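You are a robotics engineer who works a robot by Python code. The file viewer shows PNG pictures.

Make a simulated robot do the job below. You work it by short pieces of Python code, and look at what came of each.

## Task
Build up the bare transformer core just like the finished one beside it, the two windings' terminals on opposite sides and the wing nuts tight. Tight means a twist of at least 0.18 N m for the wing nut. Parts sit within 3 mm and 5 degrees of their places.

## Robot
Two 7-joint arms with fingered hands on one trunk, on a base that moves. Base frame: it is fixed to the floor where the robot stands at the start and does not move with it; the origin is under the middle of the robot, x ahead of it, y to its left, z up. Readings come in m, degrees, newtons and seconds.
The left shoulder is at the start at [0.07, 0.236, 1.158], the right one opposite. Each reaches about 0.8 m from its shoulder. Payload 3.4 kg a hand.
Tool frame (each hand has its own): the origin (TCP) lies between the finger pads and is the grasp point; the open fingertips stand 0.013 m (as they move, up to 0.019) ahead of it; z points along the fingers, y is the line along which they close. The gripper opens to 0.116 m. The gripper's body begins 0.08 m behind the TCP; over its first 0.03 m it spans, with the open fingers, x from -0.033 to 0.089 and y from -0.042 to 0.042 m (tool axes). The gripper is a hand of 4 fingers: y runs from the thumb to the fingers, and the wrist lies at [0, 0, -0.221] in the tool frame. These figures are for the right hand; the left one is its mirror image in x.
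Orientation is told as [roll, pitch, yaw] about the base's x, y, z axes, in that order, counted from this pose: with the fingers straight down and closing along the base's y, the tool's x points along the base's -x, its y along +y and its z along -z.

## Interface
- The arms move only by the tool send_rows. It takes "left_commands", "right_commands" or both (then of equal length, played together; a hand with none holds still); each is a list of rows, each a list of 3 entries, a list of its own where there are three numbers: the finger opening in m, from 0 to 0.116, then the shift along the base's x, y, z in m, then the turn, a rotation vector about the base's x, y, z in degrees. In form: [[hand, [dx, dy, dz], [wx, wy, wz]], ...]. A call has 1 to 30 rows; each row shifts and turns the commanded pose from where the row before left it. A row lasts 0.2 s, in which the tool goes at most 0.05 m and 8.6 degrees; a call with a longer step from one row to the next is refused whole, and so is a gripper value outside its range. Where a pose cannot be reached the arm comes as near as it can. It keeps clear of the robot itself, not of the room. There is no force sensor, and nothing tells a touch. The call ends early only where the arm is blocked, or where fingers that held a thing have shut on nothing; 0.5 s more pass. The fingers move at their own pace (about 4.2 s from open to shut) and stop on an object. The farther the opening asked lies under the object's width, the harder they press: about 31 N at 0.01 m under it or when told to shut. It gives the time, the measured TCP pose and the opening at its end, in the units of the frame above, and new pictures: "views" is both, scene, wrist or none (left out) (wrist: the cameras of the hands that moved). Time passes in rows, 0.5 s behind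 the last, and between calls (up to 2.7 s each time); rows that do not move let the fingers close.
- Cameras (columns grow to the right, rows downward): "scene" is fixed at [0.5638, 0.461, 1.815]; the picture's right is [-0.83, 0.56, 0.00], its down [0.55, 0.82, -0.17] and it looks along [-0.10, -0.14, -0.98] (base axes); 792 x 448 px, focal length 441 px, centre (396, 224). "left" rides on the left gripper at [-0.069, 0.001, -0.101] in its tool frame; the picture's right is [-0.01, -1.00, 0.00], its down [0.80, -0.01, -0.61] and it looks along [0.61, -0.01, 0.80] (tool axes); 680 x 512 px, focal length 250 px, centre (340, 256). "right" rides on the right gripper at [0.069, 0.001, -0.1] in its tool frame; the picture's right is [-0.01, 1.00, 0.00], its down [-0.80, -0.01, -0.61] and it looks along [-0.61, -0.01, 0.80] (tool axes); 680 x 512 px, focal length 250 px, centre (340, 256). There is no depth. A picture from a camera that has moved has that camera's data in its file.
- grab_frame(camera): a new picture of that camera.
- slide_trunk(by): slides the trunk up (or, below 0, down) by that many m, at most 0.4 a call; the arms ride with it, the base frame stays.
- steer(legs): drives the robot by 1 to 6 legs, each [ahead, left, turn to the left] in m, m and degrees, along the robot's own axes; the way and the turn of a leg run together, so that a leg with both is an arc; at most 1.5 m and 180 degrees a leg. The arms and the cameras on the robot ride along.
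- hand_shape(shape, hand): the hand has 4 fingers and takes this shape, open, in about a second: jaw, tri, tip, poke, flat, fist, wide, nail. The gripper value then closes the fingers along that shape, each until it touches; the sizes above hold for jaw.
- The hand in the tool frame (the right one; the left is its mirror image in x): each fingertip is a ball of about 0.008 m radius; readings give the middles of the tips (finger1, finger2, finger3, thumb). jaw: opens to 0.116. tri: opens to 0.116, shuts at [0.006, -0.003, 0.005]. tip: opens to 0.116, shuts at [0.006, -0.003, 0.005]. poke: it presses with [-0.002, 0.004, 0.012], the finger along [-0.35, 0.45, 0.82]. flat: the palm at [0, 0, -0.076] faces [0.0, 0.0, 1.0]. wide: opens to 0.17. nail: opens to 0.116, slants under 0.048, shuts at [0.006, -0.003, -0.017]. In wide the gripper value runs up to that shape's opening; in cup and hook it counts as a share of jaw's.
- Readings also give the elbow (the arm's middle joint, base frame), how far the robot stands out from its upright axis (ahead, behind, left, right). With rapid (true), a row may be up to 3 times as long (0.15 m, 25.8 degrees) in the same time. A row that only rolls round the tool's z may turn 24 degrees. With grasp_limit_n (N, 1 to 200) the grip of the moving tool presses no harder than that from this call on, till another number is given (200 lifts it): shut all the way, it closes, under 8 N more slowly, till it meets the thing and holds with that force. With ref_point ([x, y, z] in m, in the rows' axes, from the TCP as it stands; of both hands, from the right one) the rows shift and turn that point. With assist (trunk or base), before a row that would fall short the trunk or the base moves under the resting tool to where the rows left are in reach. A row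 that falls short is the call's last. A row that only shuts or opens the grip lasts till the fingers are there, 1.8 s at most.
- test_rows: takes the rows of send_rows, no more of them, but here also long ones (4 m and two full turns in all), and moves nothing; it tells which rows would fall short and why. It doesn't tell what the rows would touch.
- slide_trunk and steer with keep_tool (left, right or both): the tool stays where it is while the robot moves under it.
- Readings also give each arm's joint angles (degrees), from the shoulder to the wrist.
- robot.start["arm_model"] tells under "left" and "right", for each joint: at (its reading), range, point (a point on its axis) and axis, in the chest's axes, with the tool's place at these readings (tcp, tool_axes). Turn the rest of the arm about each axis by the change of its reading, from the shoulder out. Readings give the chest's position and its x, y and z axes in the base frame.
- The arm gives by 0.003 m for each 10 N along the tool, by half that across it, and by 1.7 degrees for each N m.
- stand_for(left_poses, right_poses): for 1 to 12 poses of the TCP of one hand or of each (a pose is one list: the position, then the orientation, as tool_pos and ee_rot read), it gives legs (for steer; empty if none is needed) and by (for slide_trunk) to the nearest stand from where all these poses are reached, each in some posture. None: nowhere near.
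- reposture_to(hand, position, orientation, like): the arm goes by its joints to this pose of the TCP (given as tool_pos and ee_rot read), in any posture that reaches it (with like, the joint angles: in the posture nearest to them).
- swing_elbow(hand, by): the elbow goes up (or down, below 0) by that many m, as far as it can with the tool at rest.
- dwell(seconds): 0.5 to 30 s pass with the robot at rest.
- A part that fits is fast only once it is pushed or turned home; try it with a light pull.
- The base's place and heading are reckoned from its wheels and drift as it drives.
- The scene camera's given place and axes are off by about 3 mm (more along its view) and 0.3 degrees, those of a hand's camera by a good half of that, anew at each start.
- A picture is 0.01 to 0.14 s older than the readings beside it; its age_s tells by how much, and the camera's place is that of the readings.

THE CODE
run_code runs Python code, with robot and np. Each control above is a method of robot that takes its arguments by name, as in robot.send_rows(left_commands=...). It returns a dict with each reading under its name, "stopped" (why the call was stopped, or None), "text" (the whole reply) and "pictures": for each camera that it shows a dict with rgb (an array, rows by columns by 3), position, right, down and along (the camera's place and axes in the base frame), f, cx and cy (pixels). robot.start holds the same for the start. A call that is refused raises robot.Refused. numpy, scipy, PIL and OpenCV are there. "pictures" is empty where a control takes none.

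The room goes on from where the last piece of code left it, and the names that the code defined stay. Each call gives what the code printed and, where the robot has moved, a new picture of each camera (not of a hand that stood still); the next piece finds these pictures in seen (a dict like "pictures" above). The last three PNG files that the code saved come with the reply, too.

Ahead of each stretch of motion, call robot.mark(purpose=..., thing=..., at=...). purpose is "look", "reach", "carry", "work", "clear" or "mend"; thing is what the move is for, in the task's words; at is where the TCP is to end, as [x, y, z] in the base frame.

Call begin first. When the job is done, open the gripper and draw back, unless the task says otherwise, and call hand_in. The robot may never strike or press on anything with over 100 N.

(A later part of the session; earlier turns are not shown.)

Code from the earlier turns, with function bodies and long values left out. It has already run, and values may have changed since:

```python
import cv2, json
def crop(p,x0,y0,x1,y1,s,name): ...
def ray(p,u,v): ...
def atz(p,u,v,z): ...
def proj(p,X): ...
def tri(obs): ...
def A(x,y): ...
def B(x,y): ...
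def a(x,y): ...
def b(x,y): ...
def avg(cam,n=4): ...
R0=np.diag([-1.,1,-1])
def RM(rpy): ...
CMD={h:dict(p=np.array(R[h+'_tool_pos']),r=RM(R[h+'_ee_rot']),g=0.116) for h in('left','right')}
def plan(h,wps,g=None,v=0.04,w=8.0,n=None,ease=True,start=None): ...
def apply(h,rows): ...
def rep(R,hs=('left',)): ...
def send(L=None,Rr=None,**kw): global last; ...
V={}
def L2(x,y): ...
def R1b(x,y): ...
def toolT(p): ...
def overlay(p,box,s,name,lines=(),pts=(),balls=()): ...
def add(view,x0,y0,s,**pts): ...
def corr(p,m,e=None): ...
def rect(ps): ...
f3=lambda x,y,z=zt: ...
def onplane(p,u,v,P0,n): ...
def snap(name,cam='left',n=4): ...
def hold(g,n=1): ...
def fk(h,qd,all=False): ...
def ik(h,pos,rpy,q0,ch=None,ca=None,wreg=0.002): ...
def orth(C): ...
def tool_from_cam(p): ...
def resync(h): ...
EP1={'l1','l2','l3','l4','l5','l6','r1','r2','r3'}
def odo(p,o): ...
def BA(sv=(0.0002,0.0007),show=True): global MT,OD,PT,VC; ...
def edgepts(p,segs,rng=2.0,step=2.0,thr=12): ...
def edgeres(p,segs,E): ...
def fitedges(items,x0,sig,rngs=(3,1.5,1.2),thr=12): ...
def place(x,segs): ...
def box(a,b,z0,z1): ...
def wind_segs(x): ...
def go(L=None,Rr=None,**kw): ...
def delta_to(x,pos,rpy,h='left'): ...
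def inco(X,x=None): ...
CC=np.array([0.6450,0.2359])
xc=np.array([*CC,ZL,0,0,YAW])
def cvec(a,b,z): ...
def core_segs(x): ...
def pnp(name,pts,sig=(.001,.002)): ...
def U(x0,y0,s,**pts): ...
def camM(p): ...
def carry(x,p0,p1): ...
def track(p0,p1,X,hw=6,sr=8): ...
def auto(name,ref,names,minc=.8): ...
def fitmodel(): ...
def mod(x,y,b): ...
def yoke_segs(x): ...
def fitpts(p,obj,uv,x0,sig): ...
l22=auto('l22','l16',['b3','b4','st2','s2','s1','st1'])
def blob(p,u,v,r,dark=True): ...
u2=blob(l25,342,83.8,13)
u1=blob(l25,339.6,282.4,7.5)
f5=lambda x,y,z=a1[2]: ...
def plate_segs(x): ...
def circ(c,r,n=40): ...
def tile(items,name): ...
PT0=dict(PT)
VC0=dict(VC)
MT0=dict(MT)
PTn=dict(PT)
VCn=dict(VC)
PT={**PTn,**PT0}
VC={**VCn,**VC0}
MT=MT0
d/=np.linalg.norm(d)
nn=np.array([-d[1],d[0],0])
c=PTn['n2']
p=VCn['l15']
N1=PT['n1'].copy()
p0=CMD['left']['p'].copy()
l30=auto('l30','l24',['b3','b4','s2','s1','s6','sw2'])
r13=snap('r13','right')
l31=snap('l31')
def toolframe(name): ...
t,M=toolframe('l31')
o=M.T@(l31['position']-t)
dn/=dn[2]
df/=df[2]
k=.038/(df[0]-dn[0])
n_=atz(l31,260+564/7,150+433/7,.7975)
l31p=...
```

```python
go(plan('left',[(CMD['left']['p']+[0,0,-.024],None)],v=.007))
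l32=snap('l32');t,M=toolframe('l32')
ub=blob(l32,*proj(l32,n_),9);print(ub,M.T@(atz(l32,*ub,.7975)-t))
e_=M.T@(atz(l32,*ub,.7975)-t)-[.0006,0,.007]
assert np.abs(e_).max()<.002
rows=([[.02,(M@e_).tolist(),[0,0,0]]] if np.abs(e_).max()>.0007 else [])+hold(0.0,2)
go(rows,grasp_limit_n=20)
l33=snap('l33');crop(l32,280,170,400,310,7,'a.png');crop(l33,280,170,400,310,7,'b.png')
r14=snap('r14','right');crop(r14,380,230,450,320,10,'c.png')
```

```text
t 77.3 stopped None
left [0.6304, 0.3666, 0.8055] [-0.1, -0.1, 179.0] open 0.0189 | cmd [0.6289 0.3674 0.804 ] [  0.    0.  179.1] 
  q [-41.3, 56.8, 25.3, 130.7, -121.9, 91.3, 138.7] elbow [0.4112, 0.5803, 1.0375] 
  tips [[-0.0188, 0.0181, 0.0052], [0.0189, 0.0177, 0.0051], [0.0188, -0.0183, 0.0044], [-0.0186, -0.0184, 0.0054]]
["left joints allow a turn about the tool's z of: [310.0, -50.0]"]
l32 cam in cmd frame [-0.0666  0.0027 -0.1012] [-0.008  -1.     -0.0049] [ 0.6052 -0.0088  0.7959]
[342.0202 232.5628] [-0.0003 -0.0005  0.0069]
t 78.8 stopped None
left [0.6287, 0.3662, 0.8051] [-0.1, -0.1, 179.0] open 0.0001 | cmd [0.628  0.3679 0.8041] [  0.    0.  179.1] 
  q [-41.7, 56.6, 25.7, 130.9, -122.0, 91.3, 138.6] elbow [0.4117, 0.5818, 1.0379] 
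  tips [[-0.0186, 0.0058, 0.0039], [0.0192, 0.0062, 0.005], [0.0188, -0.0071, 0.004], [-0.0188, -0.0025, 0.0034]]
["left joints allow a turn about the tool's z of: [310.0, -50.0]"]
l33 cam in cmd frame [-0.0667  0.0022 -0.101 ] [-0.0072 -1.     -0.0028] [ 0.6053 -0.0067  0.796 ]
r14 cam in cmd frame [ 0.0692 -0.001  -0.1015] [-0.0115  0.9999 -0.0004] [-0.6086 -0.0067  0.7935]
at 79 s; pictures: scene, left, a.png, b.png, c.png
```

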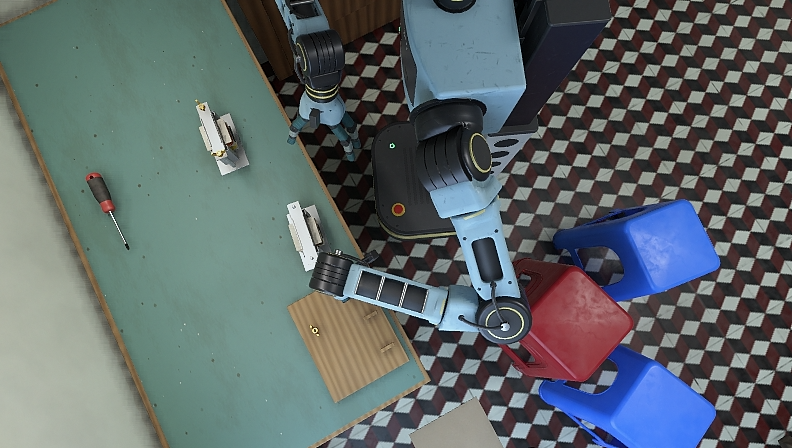

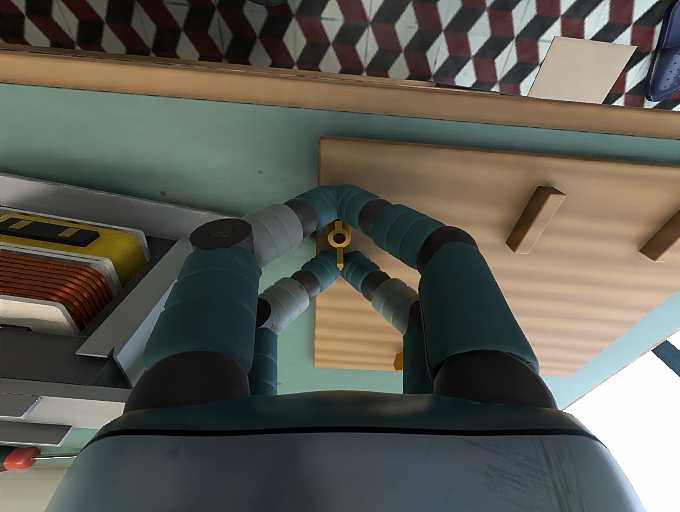

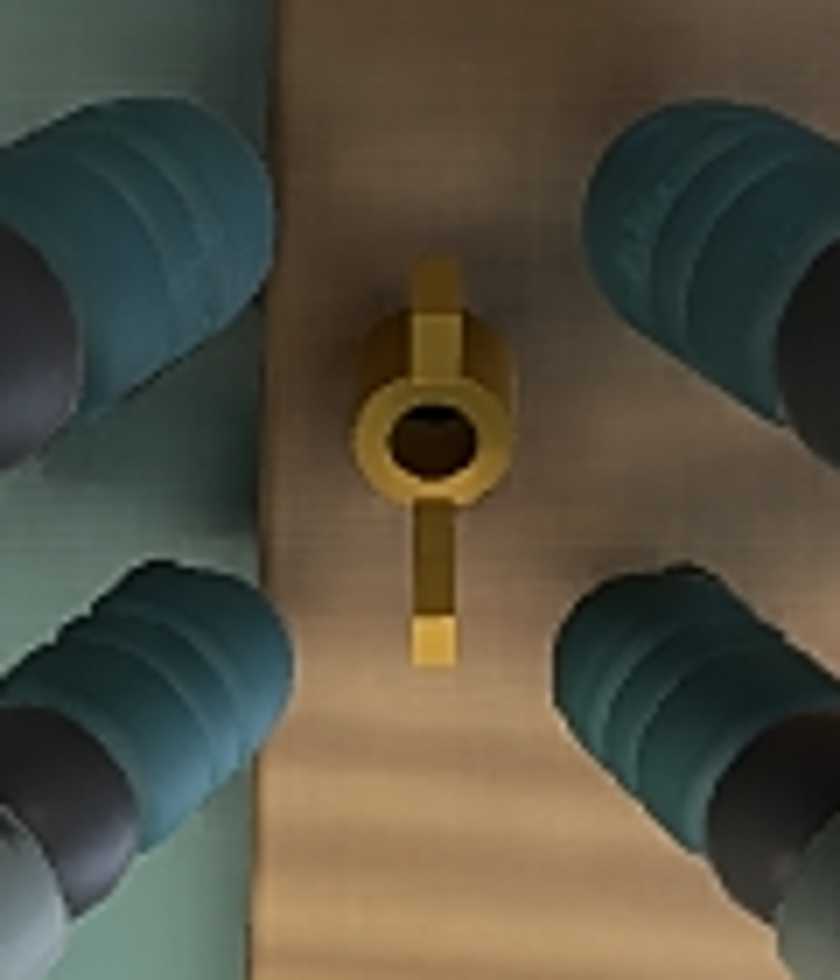

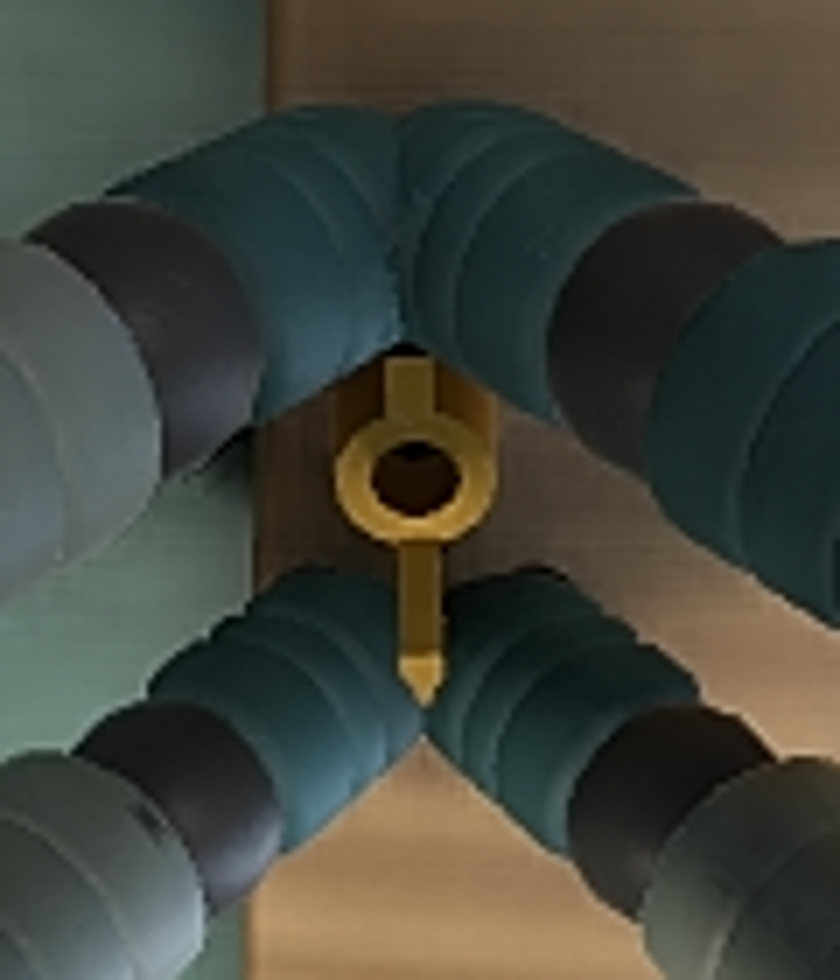

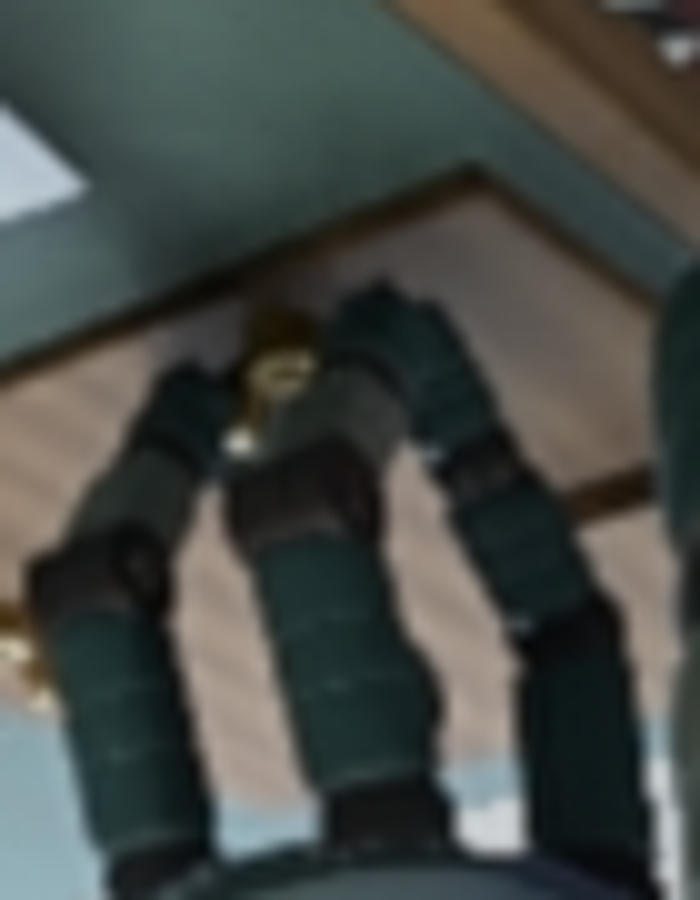

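```python
S1=place(xc,(-.06,0,.029));S2=place(xc,(.06,0,.029));print(S1,S2,PT['st1'],PT['st2'])
robot.mark(purpose='carry',thing='first wing nut',at=[S1[0],S1[1],S1[2]+.015])
go(plan('left',[(CMD['left']['p']+[0,0,.012],None)],v=.006))
l34=snap('l34');crop(l34,310,205,370,285,14,'b.png')
r15=snap('r15','right');crop(r15,380,230,450,320,10,'c.png')
```

```text
[0.6316 0.1774 0.8782] [0.6584 0.2944 0.8782] [0.6319 0.1777 0.8786] [0.6586 0.2943 0.878 ]
t 80.1 stopped None
left [0.6278, 0.3659, 0.8165] [-0.1, -0.1, 179.0] open 0.0001 | cmd [0.628  0.3679 0.8161] [  0.    0.  179.1] 
  q [-41.6, 56.5, 27.7, 132.1, -120.7, 93.3, 138.8] elbow [0.4117, 0.5818, 1.0379] 
  tips [[-0.0191, 0.0067, 0.0038], [0.0192, 0.0062, 0.005], [0.0188, -0.0071, 0.004], [-0.0188, -0.0025, 0.0034]]
["left joints allow a turn about the tool's z of: [310.0, -50.0]"]
l34 cam in cmd frame [-0.0663  0.0028 -0.1011] [-0.0074 -1.     -0.0029] [ 0.6061 -0.0068  0.7955]
r15 cam in cmd frame [ 0.0692 -0.0009 -0.1016] [-0.0115  0.9999 -0.0004] [-0.6087 -0.0068  0.7935]
at 80 s; pictures: scene, left, b.png, c.png
```

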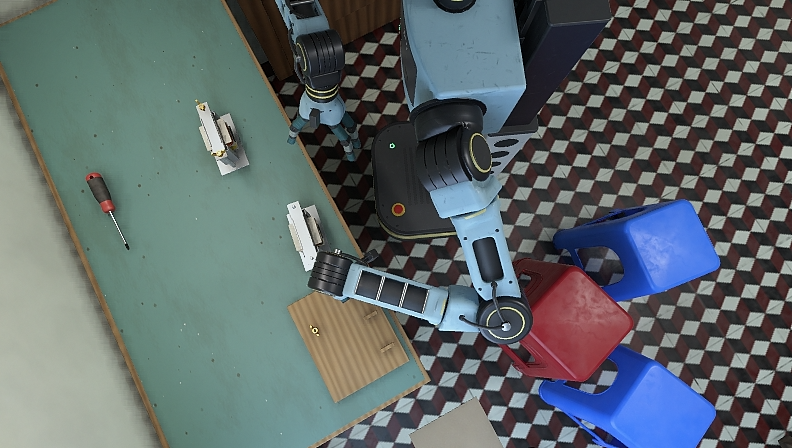

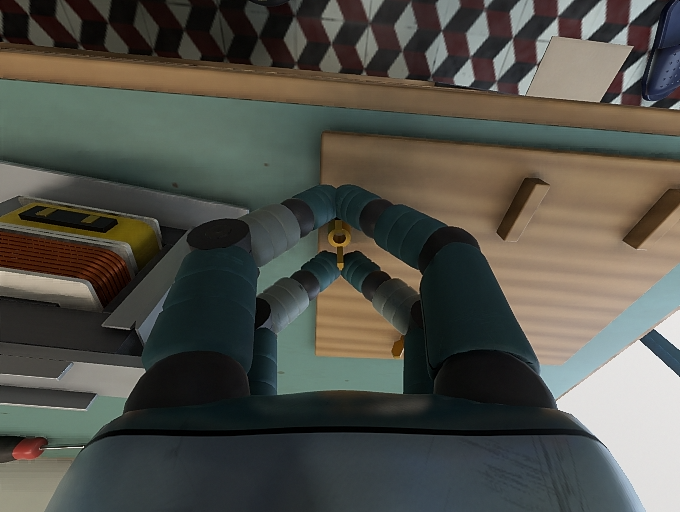

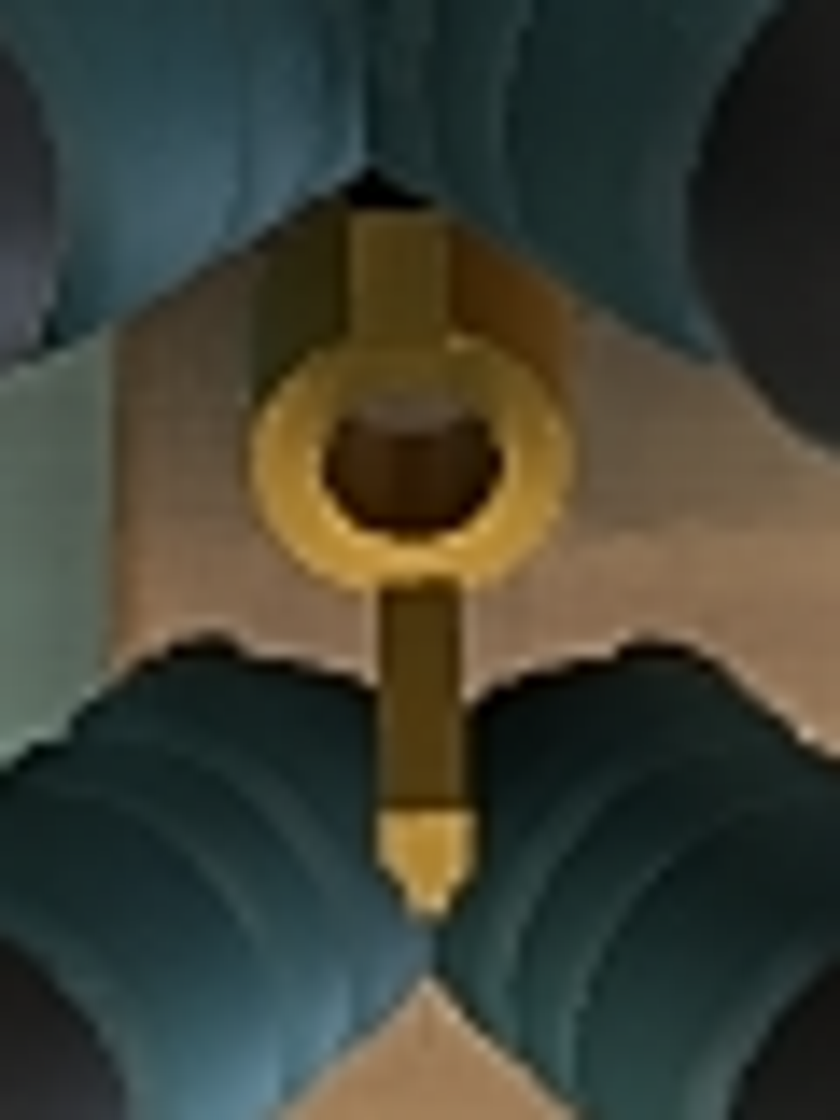

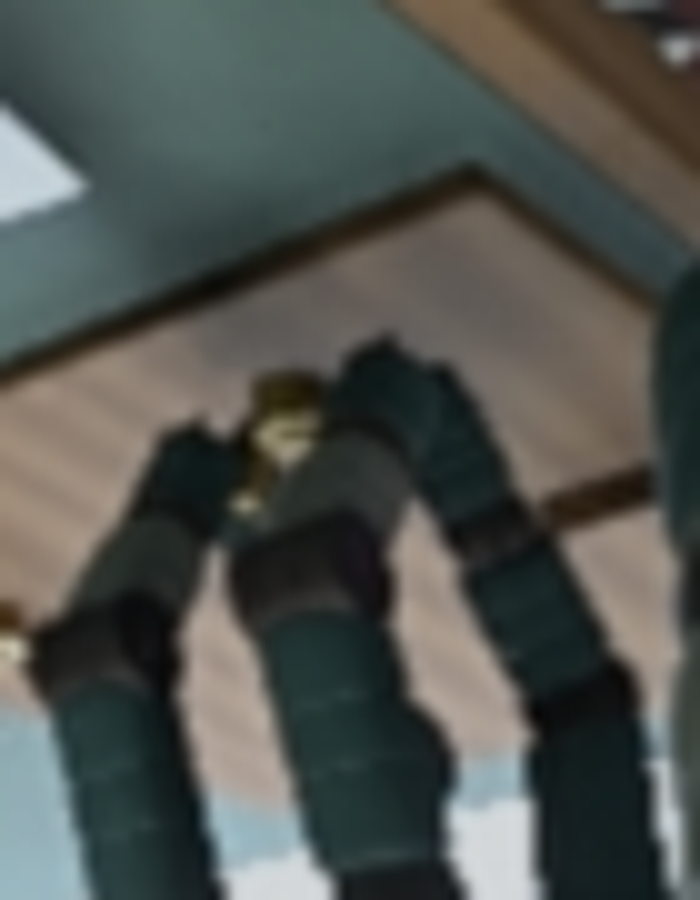

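```python
NO=[(0,0,.009),(.010,0,.017),(-.010,0,.017)]   # origin: middle of the nut's base; +a toward the camera
t,M=toolframe('l33')
xn33=fitpts(l33,NO,[(339.3,238.4),(338.4,221.0),(340.3,263.6)],[t[0],t[1],.7885,0,0,179],[.005,.005,.0002,.5,.5,5]);print(xn33,M.T@(xn33[:3]-t))
t,M=toolframe('l34')
xn=fitpts(l34,NO,[(339.4,238.0),(338.6,220.1),(340.5,262.9)],carry(xn33,l33,l34),[.0003,.0005,.0005,.5,2,5]);off=M.T@(xn[:3]-t);print(xn,off)
r_=RM([0,0,160]);pe=PT['st1']-r_.as_matrix()@R0@off;print(pe)
p0=CMD['left']['p'].copy()
go(plan('left',[(p0+[0,0,.06],None),([.628,.345,.915],[0,0,176]),(pe+[0,.02,.022],r_),(pe+[0,0,.012],r_),(pe+[0,0,.003],r_)],v=[.02,.025,.03,.015,.005]))
l35=snap('l35');crop(l35,280,170,400,310,7,'b.png')
r16=snap('r16','right');crop(r16,275,250,355,330,12,'c.png')
```

```text
res [ 0.1 -2.3  0.1  4.  -0.2 -2.3]
[  0.6317   0.3658   0.789    0.11     4.5722 181.681 ] [0.0022 0.0008 0.0153]
 res [ 0.2 -0.9 -0.   1.3 -0.2 -1. ]
[   0.6329    0.3653    0.8037    0.2883   15.0568 -178.1273] [0.0029 0.0007 0.0127]
[0.6294 0.1793 0.8913]
t 83.3 stopped None
left [0.6284, 0.1773, 0.8969] [-0.1, -0.1, 160.2] open 0.0001 | cmd [0.6294 0.1793 0.8943] [  0.   0. 160.] 
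  q [-48.8, 128.7, 36.4, 127.3, -80.4, 60.9, 160.0] elbow [0.5987, 0.443, 1.2627] 
  tips [[-0.0191, 0.0067, 0.0038], [0.0192, 0.0062, 0.005], [0.0188, -0.0071, 0.004], [-0.0188, -0.0025, 0.0034]]
["left joints allow a turn about the tool's z of: [330.0, -20.0]"]
l35 cam in cmd frame [-0.0679  0.0025 -0.1014] [-0.0113 -0.9999 -0.0036] [ 0.6049 -0.0098  0.7963]
r16 cam in cmd frame [ 0.0693 -0.001  -0.1016] [-0.0115  0.9999 -0.0004] [-0.6087 -0.0068  0.7934]
at 83 s; pictures: scene, left, b.png, c.png
```

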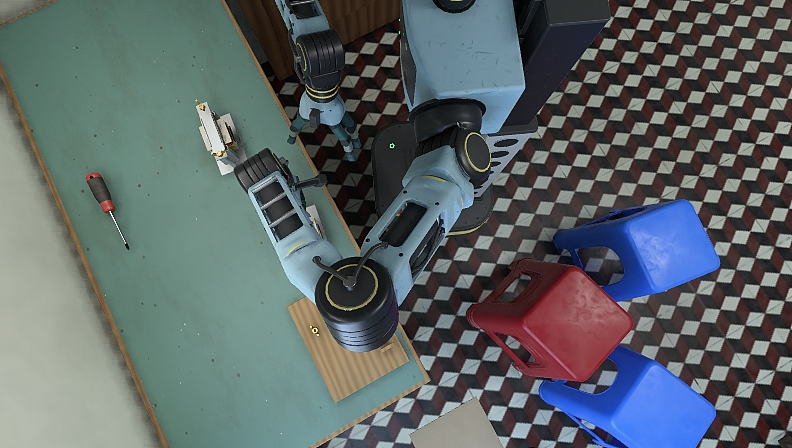

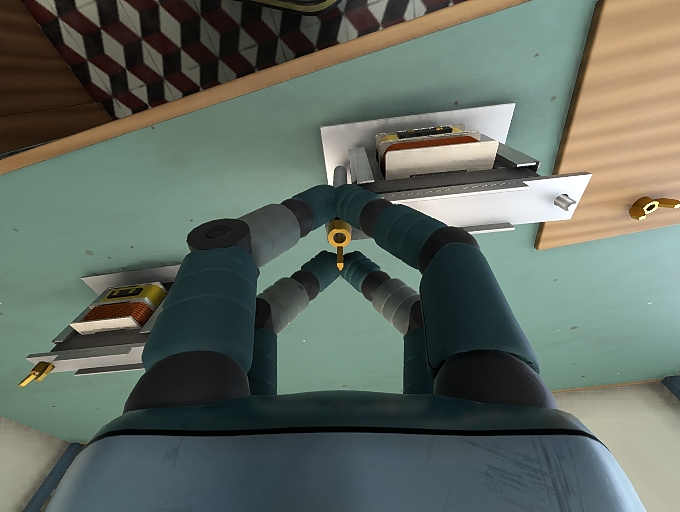

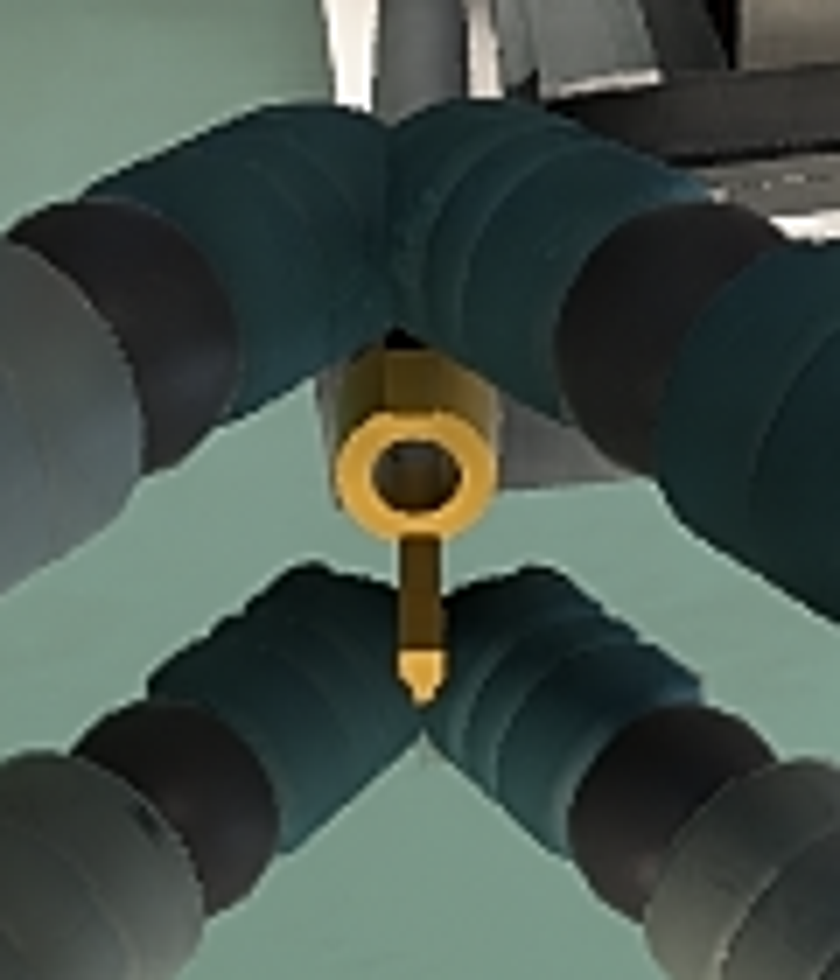

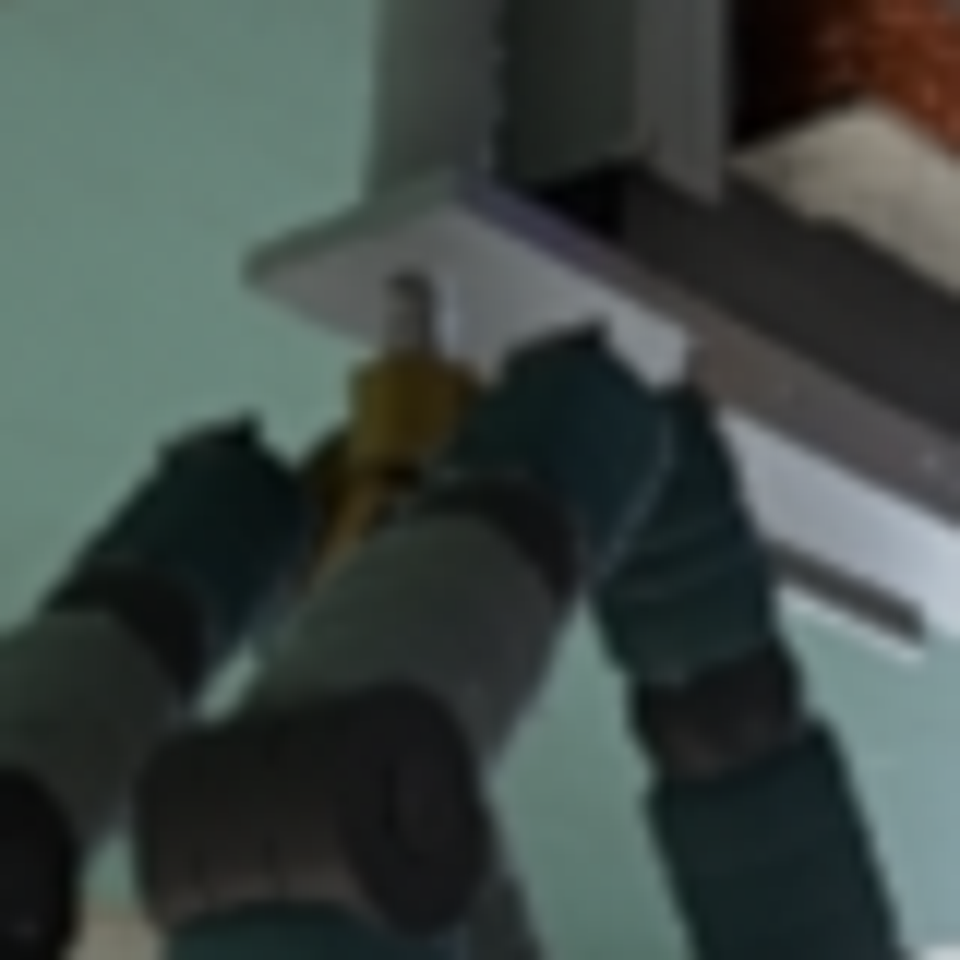

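```python
NO=[(0,0,.009),(.0142,0,.017),(-.010,0,.017)]
t,M=toolframe('l32');x_=fitpts(l32,NO,[(280+434/7,170+441/7),(280+437/7,170+315/7),(280+434/7,170+616/7)],[t[0],t[1],.7885,0,0,179],[.005,.005,.0002,.5,.5,5]);print(x_,M.T@(x_[:3]-t))
t,M=toolframe('l33')
xn33=fitpts(l33,NO,[(339.3,238.4),(338.4,221.0),(340.3,263.6)],[t[0],t[1],.7885,0,0,179],[.005,.005,.0002,.5,.5,5]);print(xn33,M.T@(xn33[:3]-t))
crop(l35,300,85,600,240,5,'a.png')
overlay(l35,(300,85,600,240),5,'b.png',pts=[PT[k] for k in('b1','b3','st2','s2','s1','st1')])
```

```text
res [-0.  -0.2  0.   0.   0.   0.2]
[  0.6305   0.3663   0.7885  -0.0032   0.0516 179.3641] [-0.0001 -0.0005  0.0159]
 res [ 0.2 -0.1 -0.   0.3 -0.1 -0.3]
[  0.6326   0.3658   0.7886   0.1168   0.459  181.4774] [0.0031 0.0008 0.0157]
at 83 s; pictures: a.png, b.png
```

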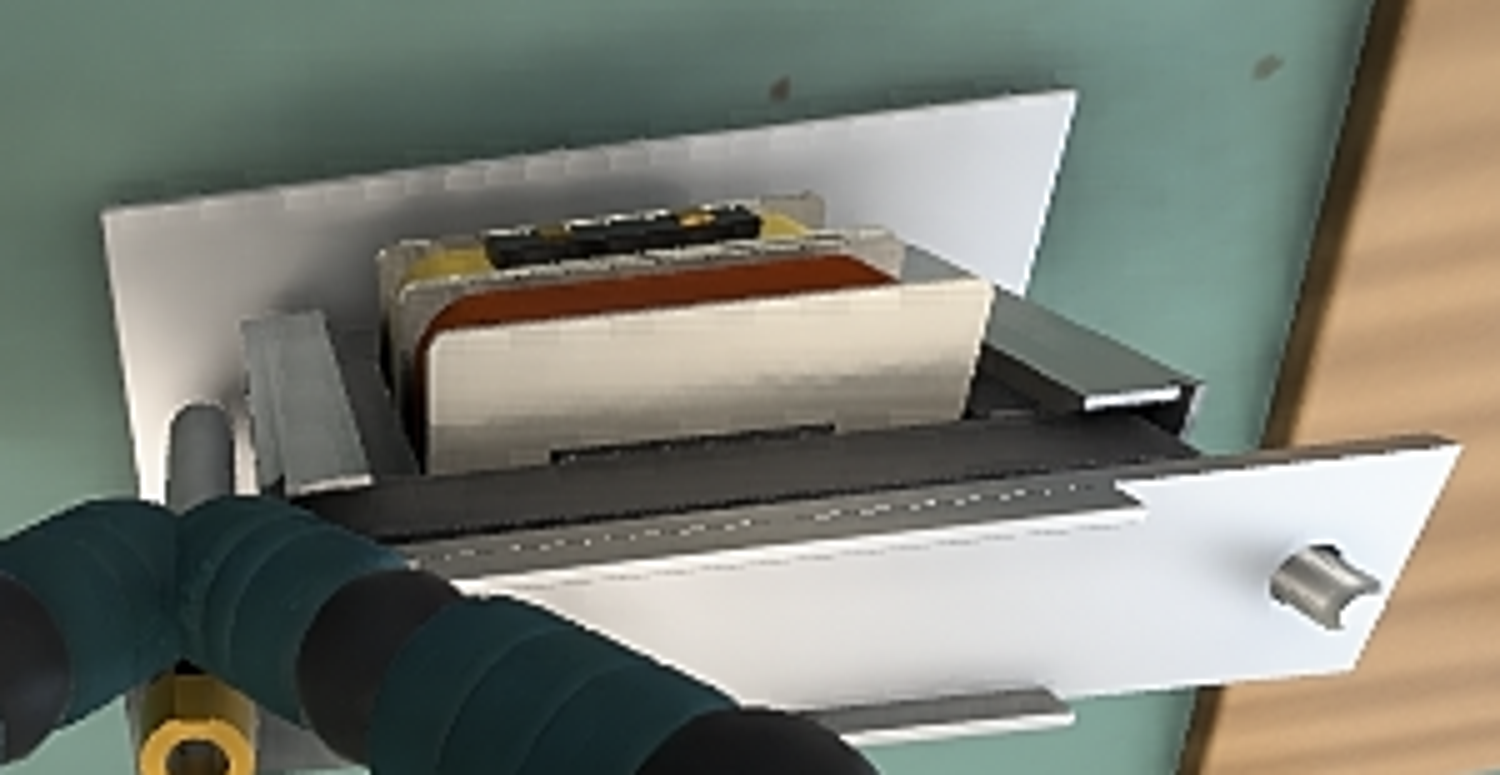

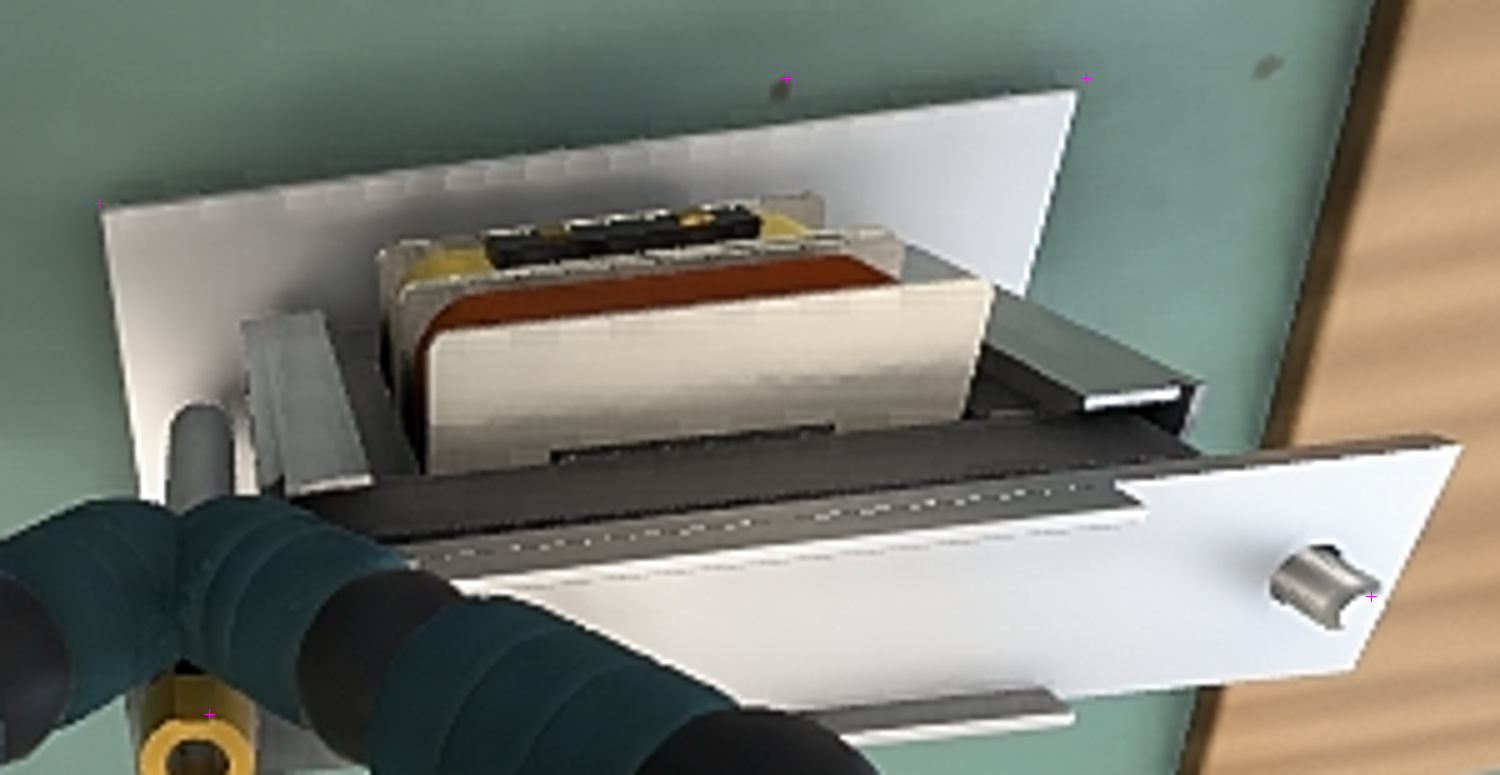

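```python
pts=U(300,85,5,b1=(102,215),b3=(1078,92),s2=(780,90),s3=(1267,67),st2=(1362,608))+[(PT['s1'],*blob(l35,535,55,4))]
l35=pnp('l35',pts,sig=(.002,.003))
for k in('s4','s5','s6','sw2','n2'): print(k,proj(l35,PT[k]),track(l22 if k!='n2' else VC['l3'],l35,PT[k],hw=4,sr=3))
xn=fitpts(l35,NO,[(280+415/7,170+475/7),(280+410/7,170+350/7),(280+423/7,170+651/7)],carry(xn33,l33,l35),[.0003,.0003,.0005,.5,1,5]);print(xn,xn[:3]-PT['st1'])
r16c=auto('r16','r4',['b1','b2','b3','s4'])
def nutlines(x):
    w=[(.0064,.002),(.012,.004),(.0158,.012),(.0142,.017),(.010,.017),(.0053,.009)]
    return [place(x,circ((0,0,0),.0065)),place(x,circ((0,0,.009),.0058))]+[place(x,[(s*a,b,z) for a,z in w]) for s in(1,-1) for b in(.0016,-.0016)]
overlay(r16c,(285,262,335,312),18,'c.png',lines=nutlines(xn)+[circ(PT['st1']-[0,0,.0095],.003)])
overlay(l35,(320,205,360,255),18,'b.png',lines=[circ(PT['st1'],.002),place(xn,circ((0,0,0),.0033))])
```

```text
l35 corr [-0.0004 -0.001  -0.0012  0.0002  0.0012  0.0014] res [-0.4 -0.1  0.3 -0.3  0.5  0.2  0.3 -0.1 -0.1 -0.1 -0.4  0.4]
s4 [380.5302 232.1238] (array([383.5302, 233.6238]), 0.4898640811443329)
s5 [333.7564 238.5508] (array([333.5064, 235.5508]), 0.6720530986785889)
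s6 [378.5072 267.6411] (array([377.4958, 266.8018]), 0.3572038412094116)
sw2 [304.1141 341.4622] (array([303.5142, 340.6959]), 0.8606885075569153)
n2 [650.4779 206.8123] (array([651.0681, 207.3435]), 0.915575385093689)
 res [ 0.2 -0.  -0.1  0.2 -0.1 -0.1]
[  0.6303   0.1766   0.8794   0.1524   1.5515 162.5588] [-0.0016 -0.0011  0.0009]
r16 corr [ 0.0016  0.0002  0.0001 -0.0001  0.002  -0.0001] res [ 0.1  0.1 -0.   0.   0.  -0.1 -0.   0.1]
at 83 s; pictures: c.png, b.png
```

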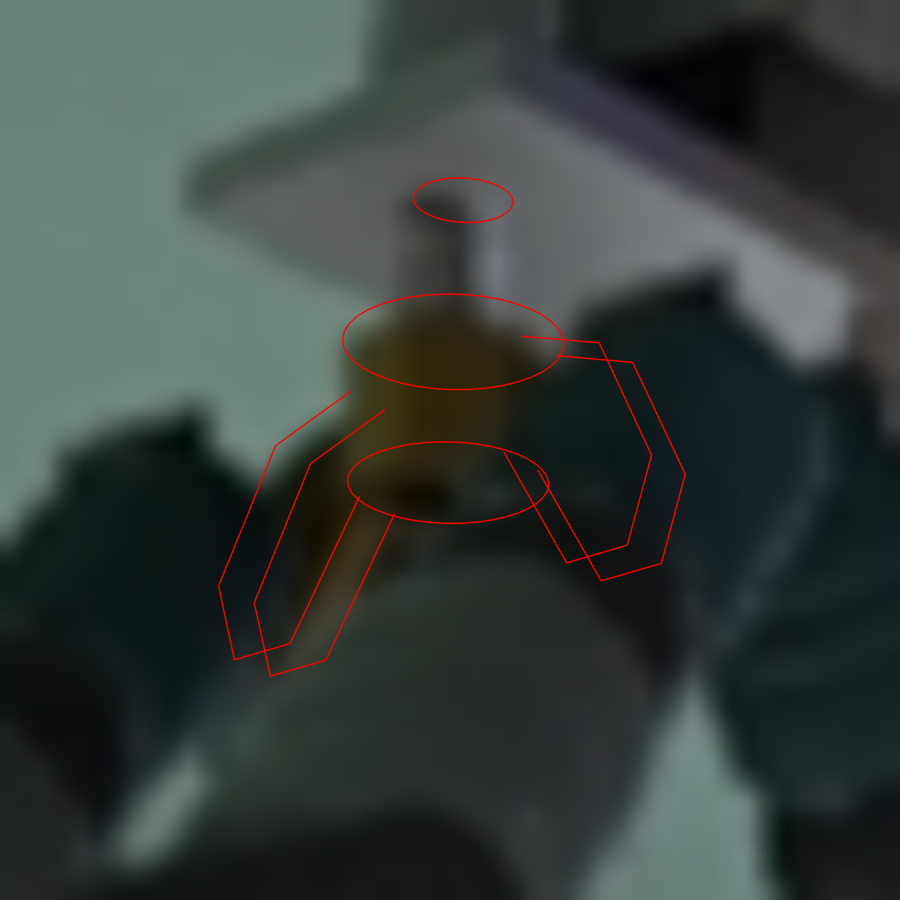

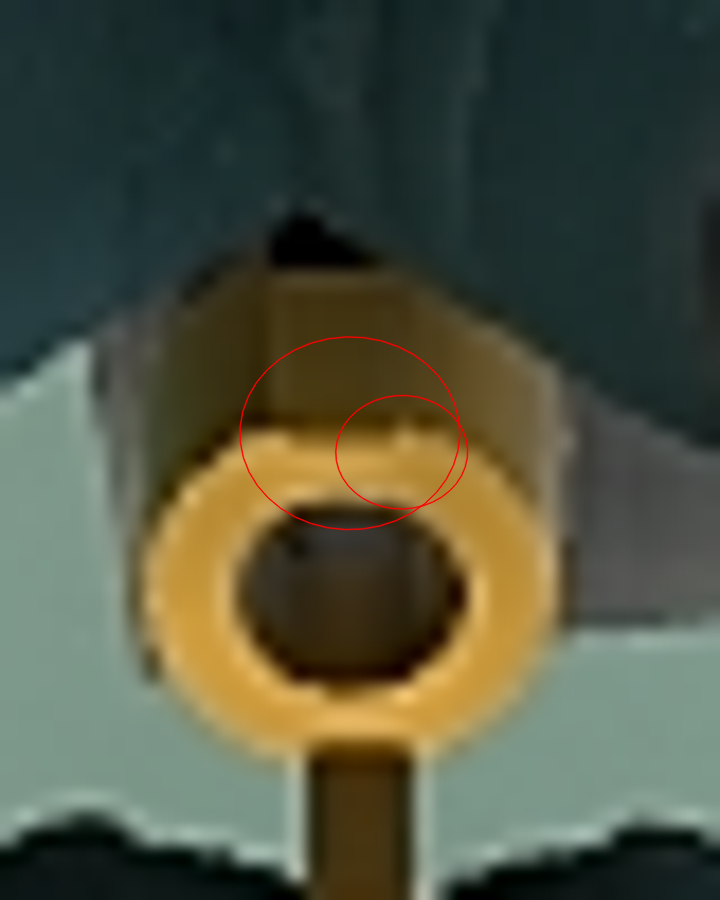

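```python
go(plan('left',[(CMD['left']['p']+[.0016,.0011,-.0003],None)],v=.003))
snap('l36');l36=auto('l36','l35',['b1','b3','s2','s3','st2','s1','n2','sw2'])
x36=carry(xn,l35,l36);print(x36,x36[:3]-PT['st1'])
snap('r17','right',6);r17=auto('r17','r4',['b1','b2','b3','s4'])
overlay(r17,(285,262,335,312),18,'c.png',lines=nutlines(x36)[:2]+[circ(PT['st1']-[0,0,.0095],.003)])
overlay(l36,(320,205,360,255),18,'b.png',lines=[circ(PT['st1'],.002),place(x36,circ((0,0,0),.0033))])
```

```text
t 83.8 stopped None
left [0.6304, 0.1781, 0.8946] [0.0, -0.1, 160.2] open 0.0001 | cmd [0.631  0.1804 0.894 ] [  0.   0. 160.] 
  q [-48.8, 128.5, 36.2, 127.0, -80.5, 60.8, 159.6] elbow [0.5987, 0.443, 1.2627] 
  tips [[-0.0191, 0.0067, 0.0038], [0.0192, 0.0062, 0.005], [0.0188, -0.0071, 0.004], [-0.0188, -0.0025, 0.0034]]
["left joints allow a turn about the tool's z of: [330.0, -20.0]"]
l36 cam in cmd frame [-0.0682  0.0021 -0.1013] [-0.0128 -0.9999 -0.0008] [ 0.6051 -0.0085  0.7961]
l36 corr [-0.0011 -0.0011 -0.0005  0.0015  0.0011  0.0034] res [ 0.  -0.2  0.1 -0.2 -0.1  0.1 -0.1  0.1 -0.1 -0.1  0.1 -0.1  0.1  0.3
  0.  -0.1]
[  0.6317   0.1773   0.8783   0.2426   1.4938 162.5504] [-0.0002 -0.0004 -0.0002]
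r17 cam in cmd frame [ 0.0693 -0.0011 -0.1015] [-0.0115  0.9999 -0.0005] [-0.6087 -0.0066  0.7935]
r17 corr [ 0.0015  0.0002  0.0001 -0.0001  0.002  -0.0001] res [ 0.1  0.  -0.   0.   0.1 -0.1  0.1  0.1]
at 84 s; pictures: scene, c.png, b.png
```

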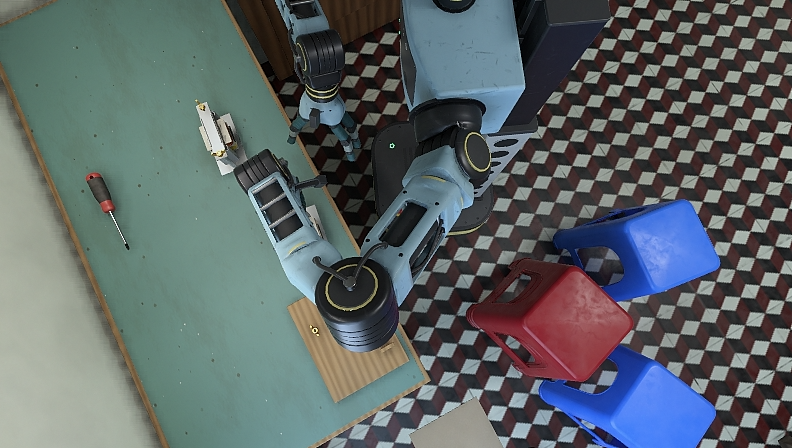

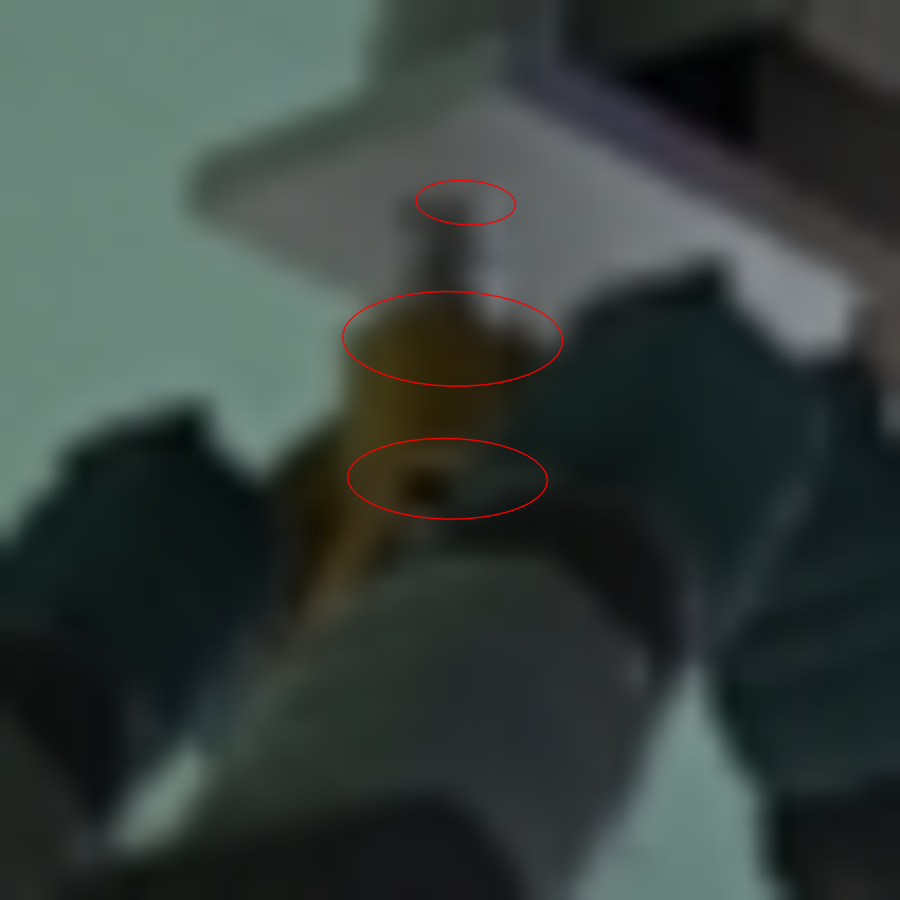

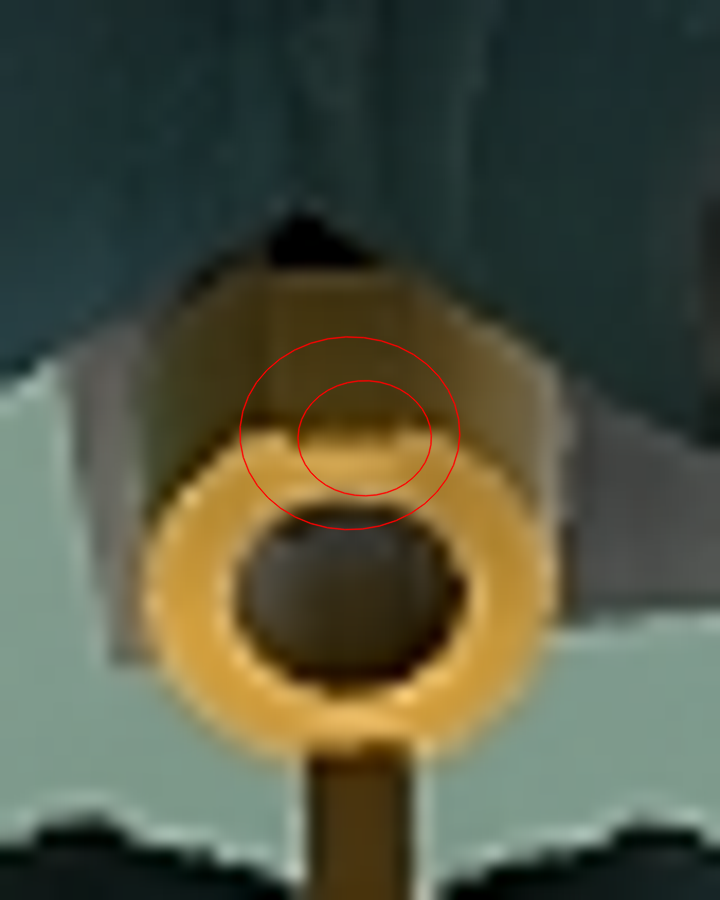

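```python
def nutuv(ref,cur,uvs,hw=4,sr=6):
    out=[]
    for u,v in uvs:
        s=6
        def samp(p,h):
            g=np.arange(-h*s,h*s+1)/s;G=np.stack(np.meshgrid(g,g),-1)+[u-.5,v-.5]
            return cv2.remap(p['rgb'].astype(np.float32),G[...,0].astype(np.float32),G[...,1].astype(np.float32),cv2.INTER_CUBIC)
        m=cv2.matchTemplate(samp(cur,hw+sr),samp(ref,hw),cv2.TM_CCOEFF_NORMED);j,i=np.unravel_index(m.argmax(),m.shape)
        out.append((round((i-sr*s)/s,1),round((j-sr*s)/s,1),round(float(m.max()),2)))
    return out
go(plan('left',[(CMD['left']['p']+[.0002,.0003,-.003],None)],v=.0015))
snap('l37');l37=auto('l37','l35',['b1','b3','s2','s3','st2','s1','n2','sw2'])
x37=carry(xn,l35,l37);print(x37,x37[:3]-PT['st1'],nutuv(l35,l37,[(339.3,237.9),(338.6,220),(340.4,263)],hw=5))
snap('r18','right',6);r18=auto('r18','r4',['b1','b2','b3','s4'])
overlay(r18,(285,262,335,312),18,'c.png',lines=nutlines(x37)[:2]+[circ(PT['st1']-[0,0,.0095],.003)])
crop(l37,310,205,370,285,14,'b.png')
```

```text
t 84.7 stopped None
left [0.6307, 0.1789, 0.8924] [-0.1, -0.1, 160.2] open 0.0001 | cmd [0.6312 0.1807 0.891 ] [  0.   0. 160.] 
  q [-49.2, 128.8, 36.1, 126.8, -80.7, 60.5, 159.7] elbow [0.5995, 0.4431, 1.2639] 
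  tips [[-0.0187, 0.006, 0.0041], [0.0192, 0.0062, 0.005], [0.0188, -0.0071, 0.004], [-0.0194, -0.0021, 0.0026]]
["left joints allow a turn about the tool's z of: [330.0, -20.0]"]
l37 cam in cmd frame [-0.0674  0.0039 -0.1012] [-0.0129 -1.     -0.001 ] [ 0.6051 -0.0087  0.7961]
l37 corr [ 0.0008 -0.0008 -0.0019  0.0003  0.0014  0.0035] res [ 0.1 -0.3  0.  -0.1 -0.1  0.2 -0.   0.1 -0.1 -0.1  0.1 -0.   0.1  0.1
 -0.1  0. ]
[  0.6322   0.1776   0.8766   0.2198   1.5627 162.5632] [ 0.0003 -0.0001 -0.0019] [(np.float64(-0.2), np.float64(0.2), 0.93), (np.float64(0.0), np.float64(0.0), 0.99), (np.float64(0.0), np.float64(0.2), 0.99)]
r18 cam in cmd frame [ 0.0694 -0.0008 -0.1016] [-0.0114  0.9999 -0.0002] [-0.6088 -0.0069  0.7933]
r18 corr [ 0.0015  0.0002  0.0001 -0.0001  0.0018  0.0001] res [ 0.2  0.1 -0.1 -0.   0.  -0.1  0.   0. ]
at 85 s; pictures: scene, c.png, b.png
```

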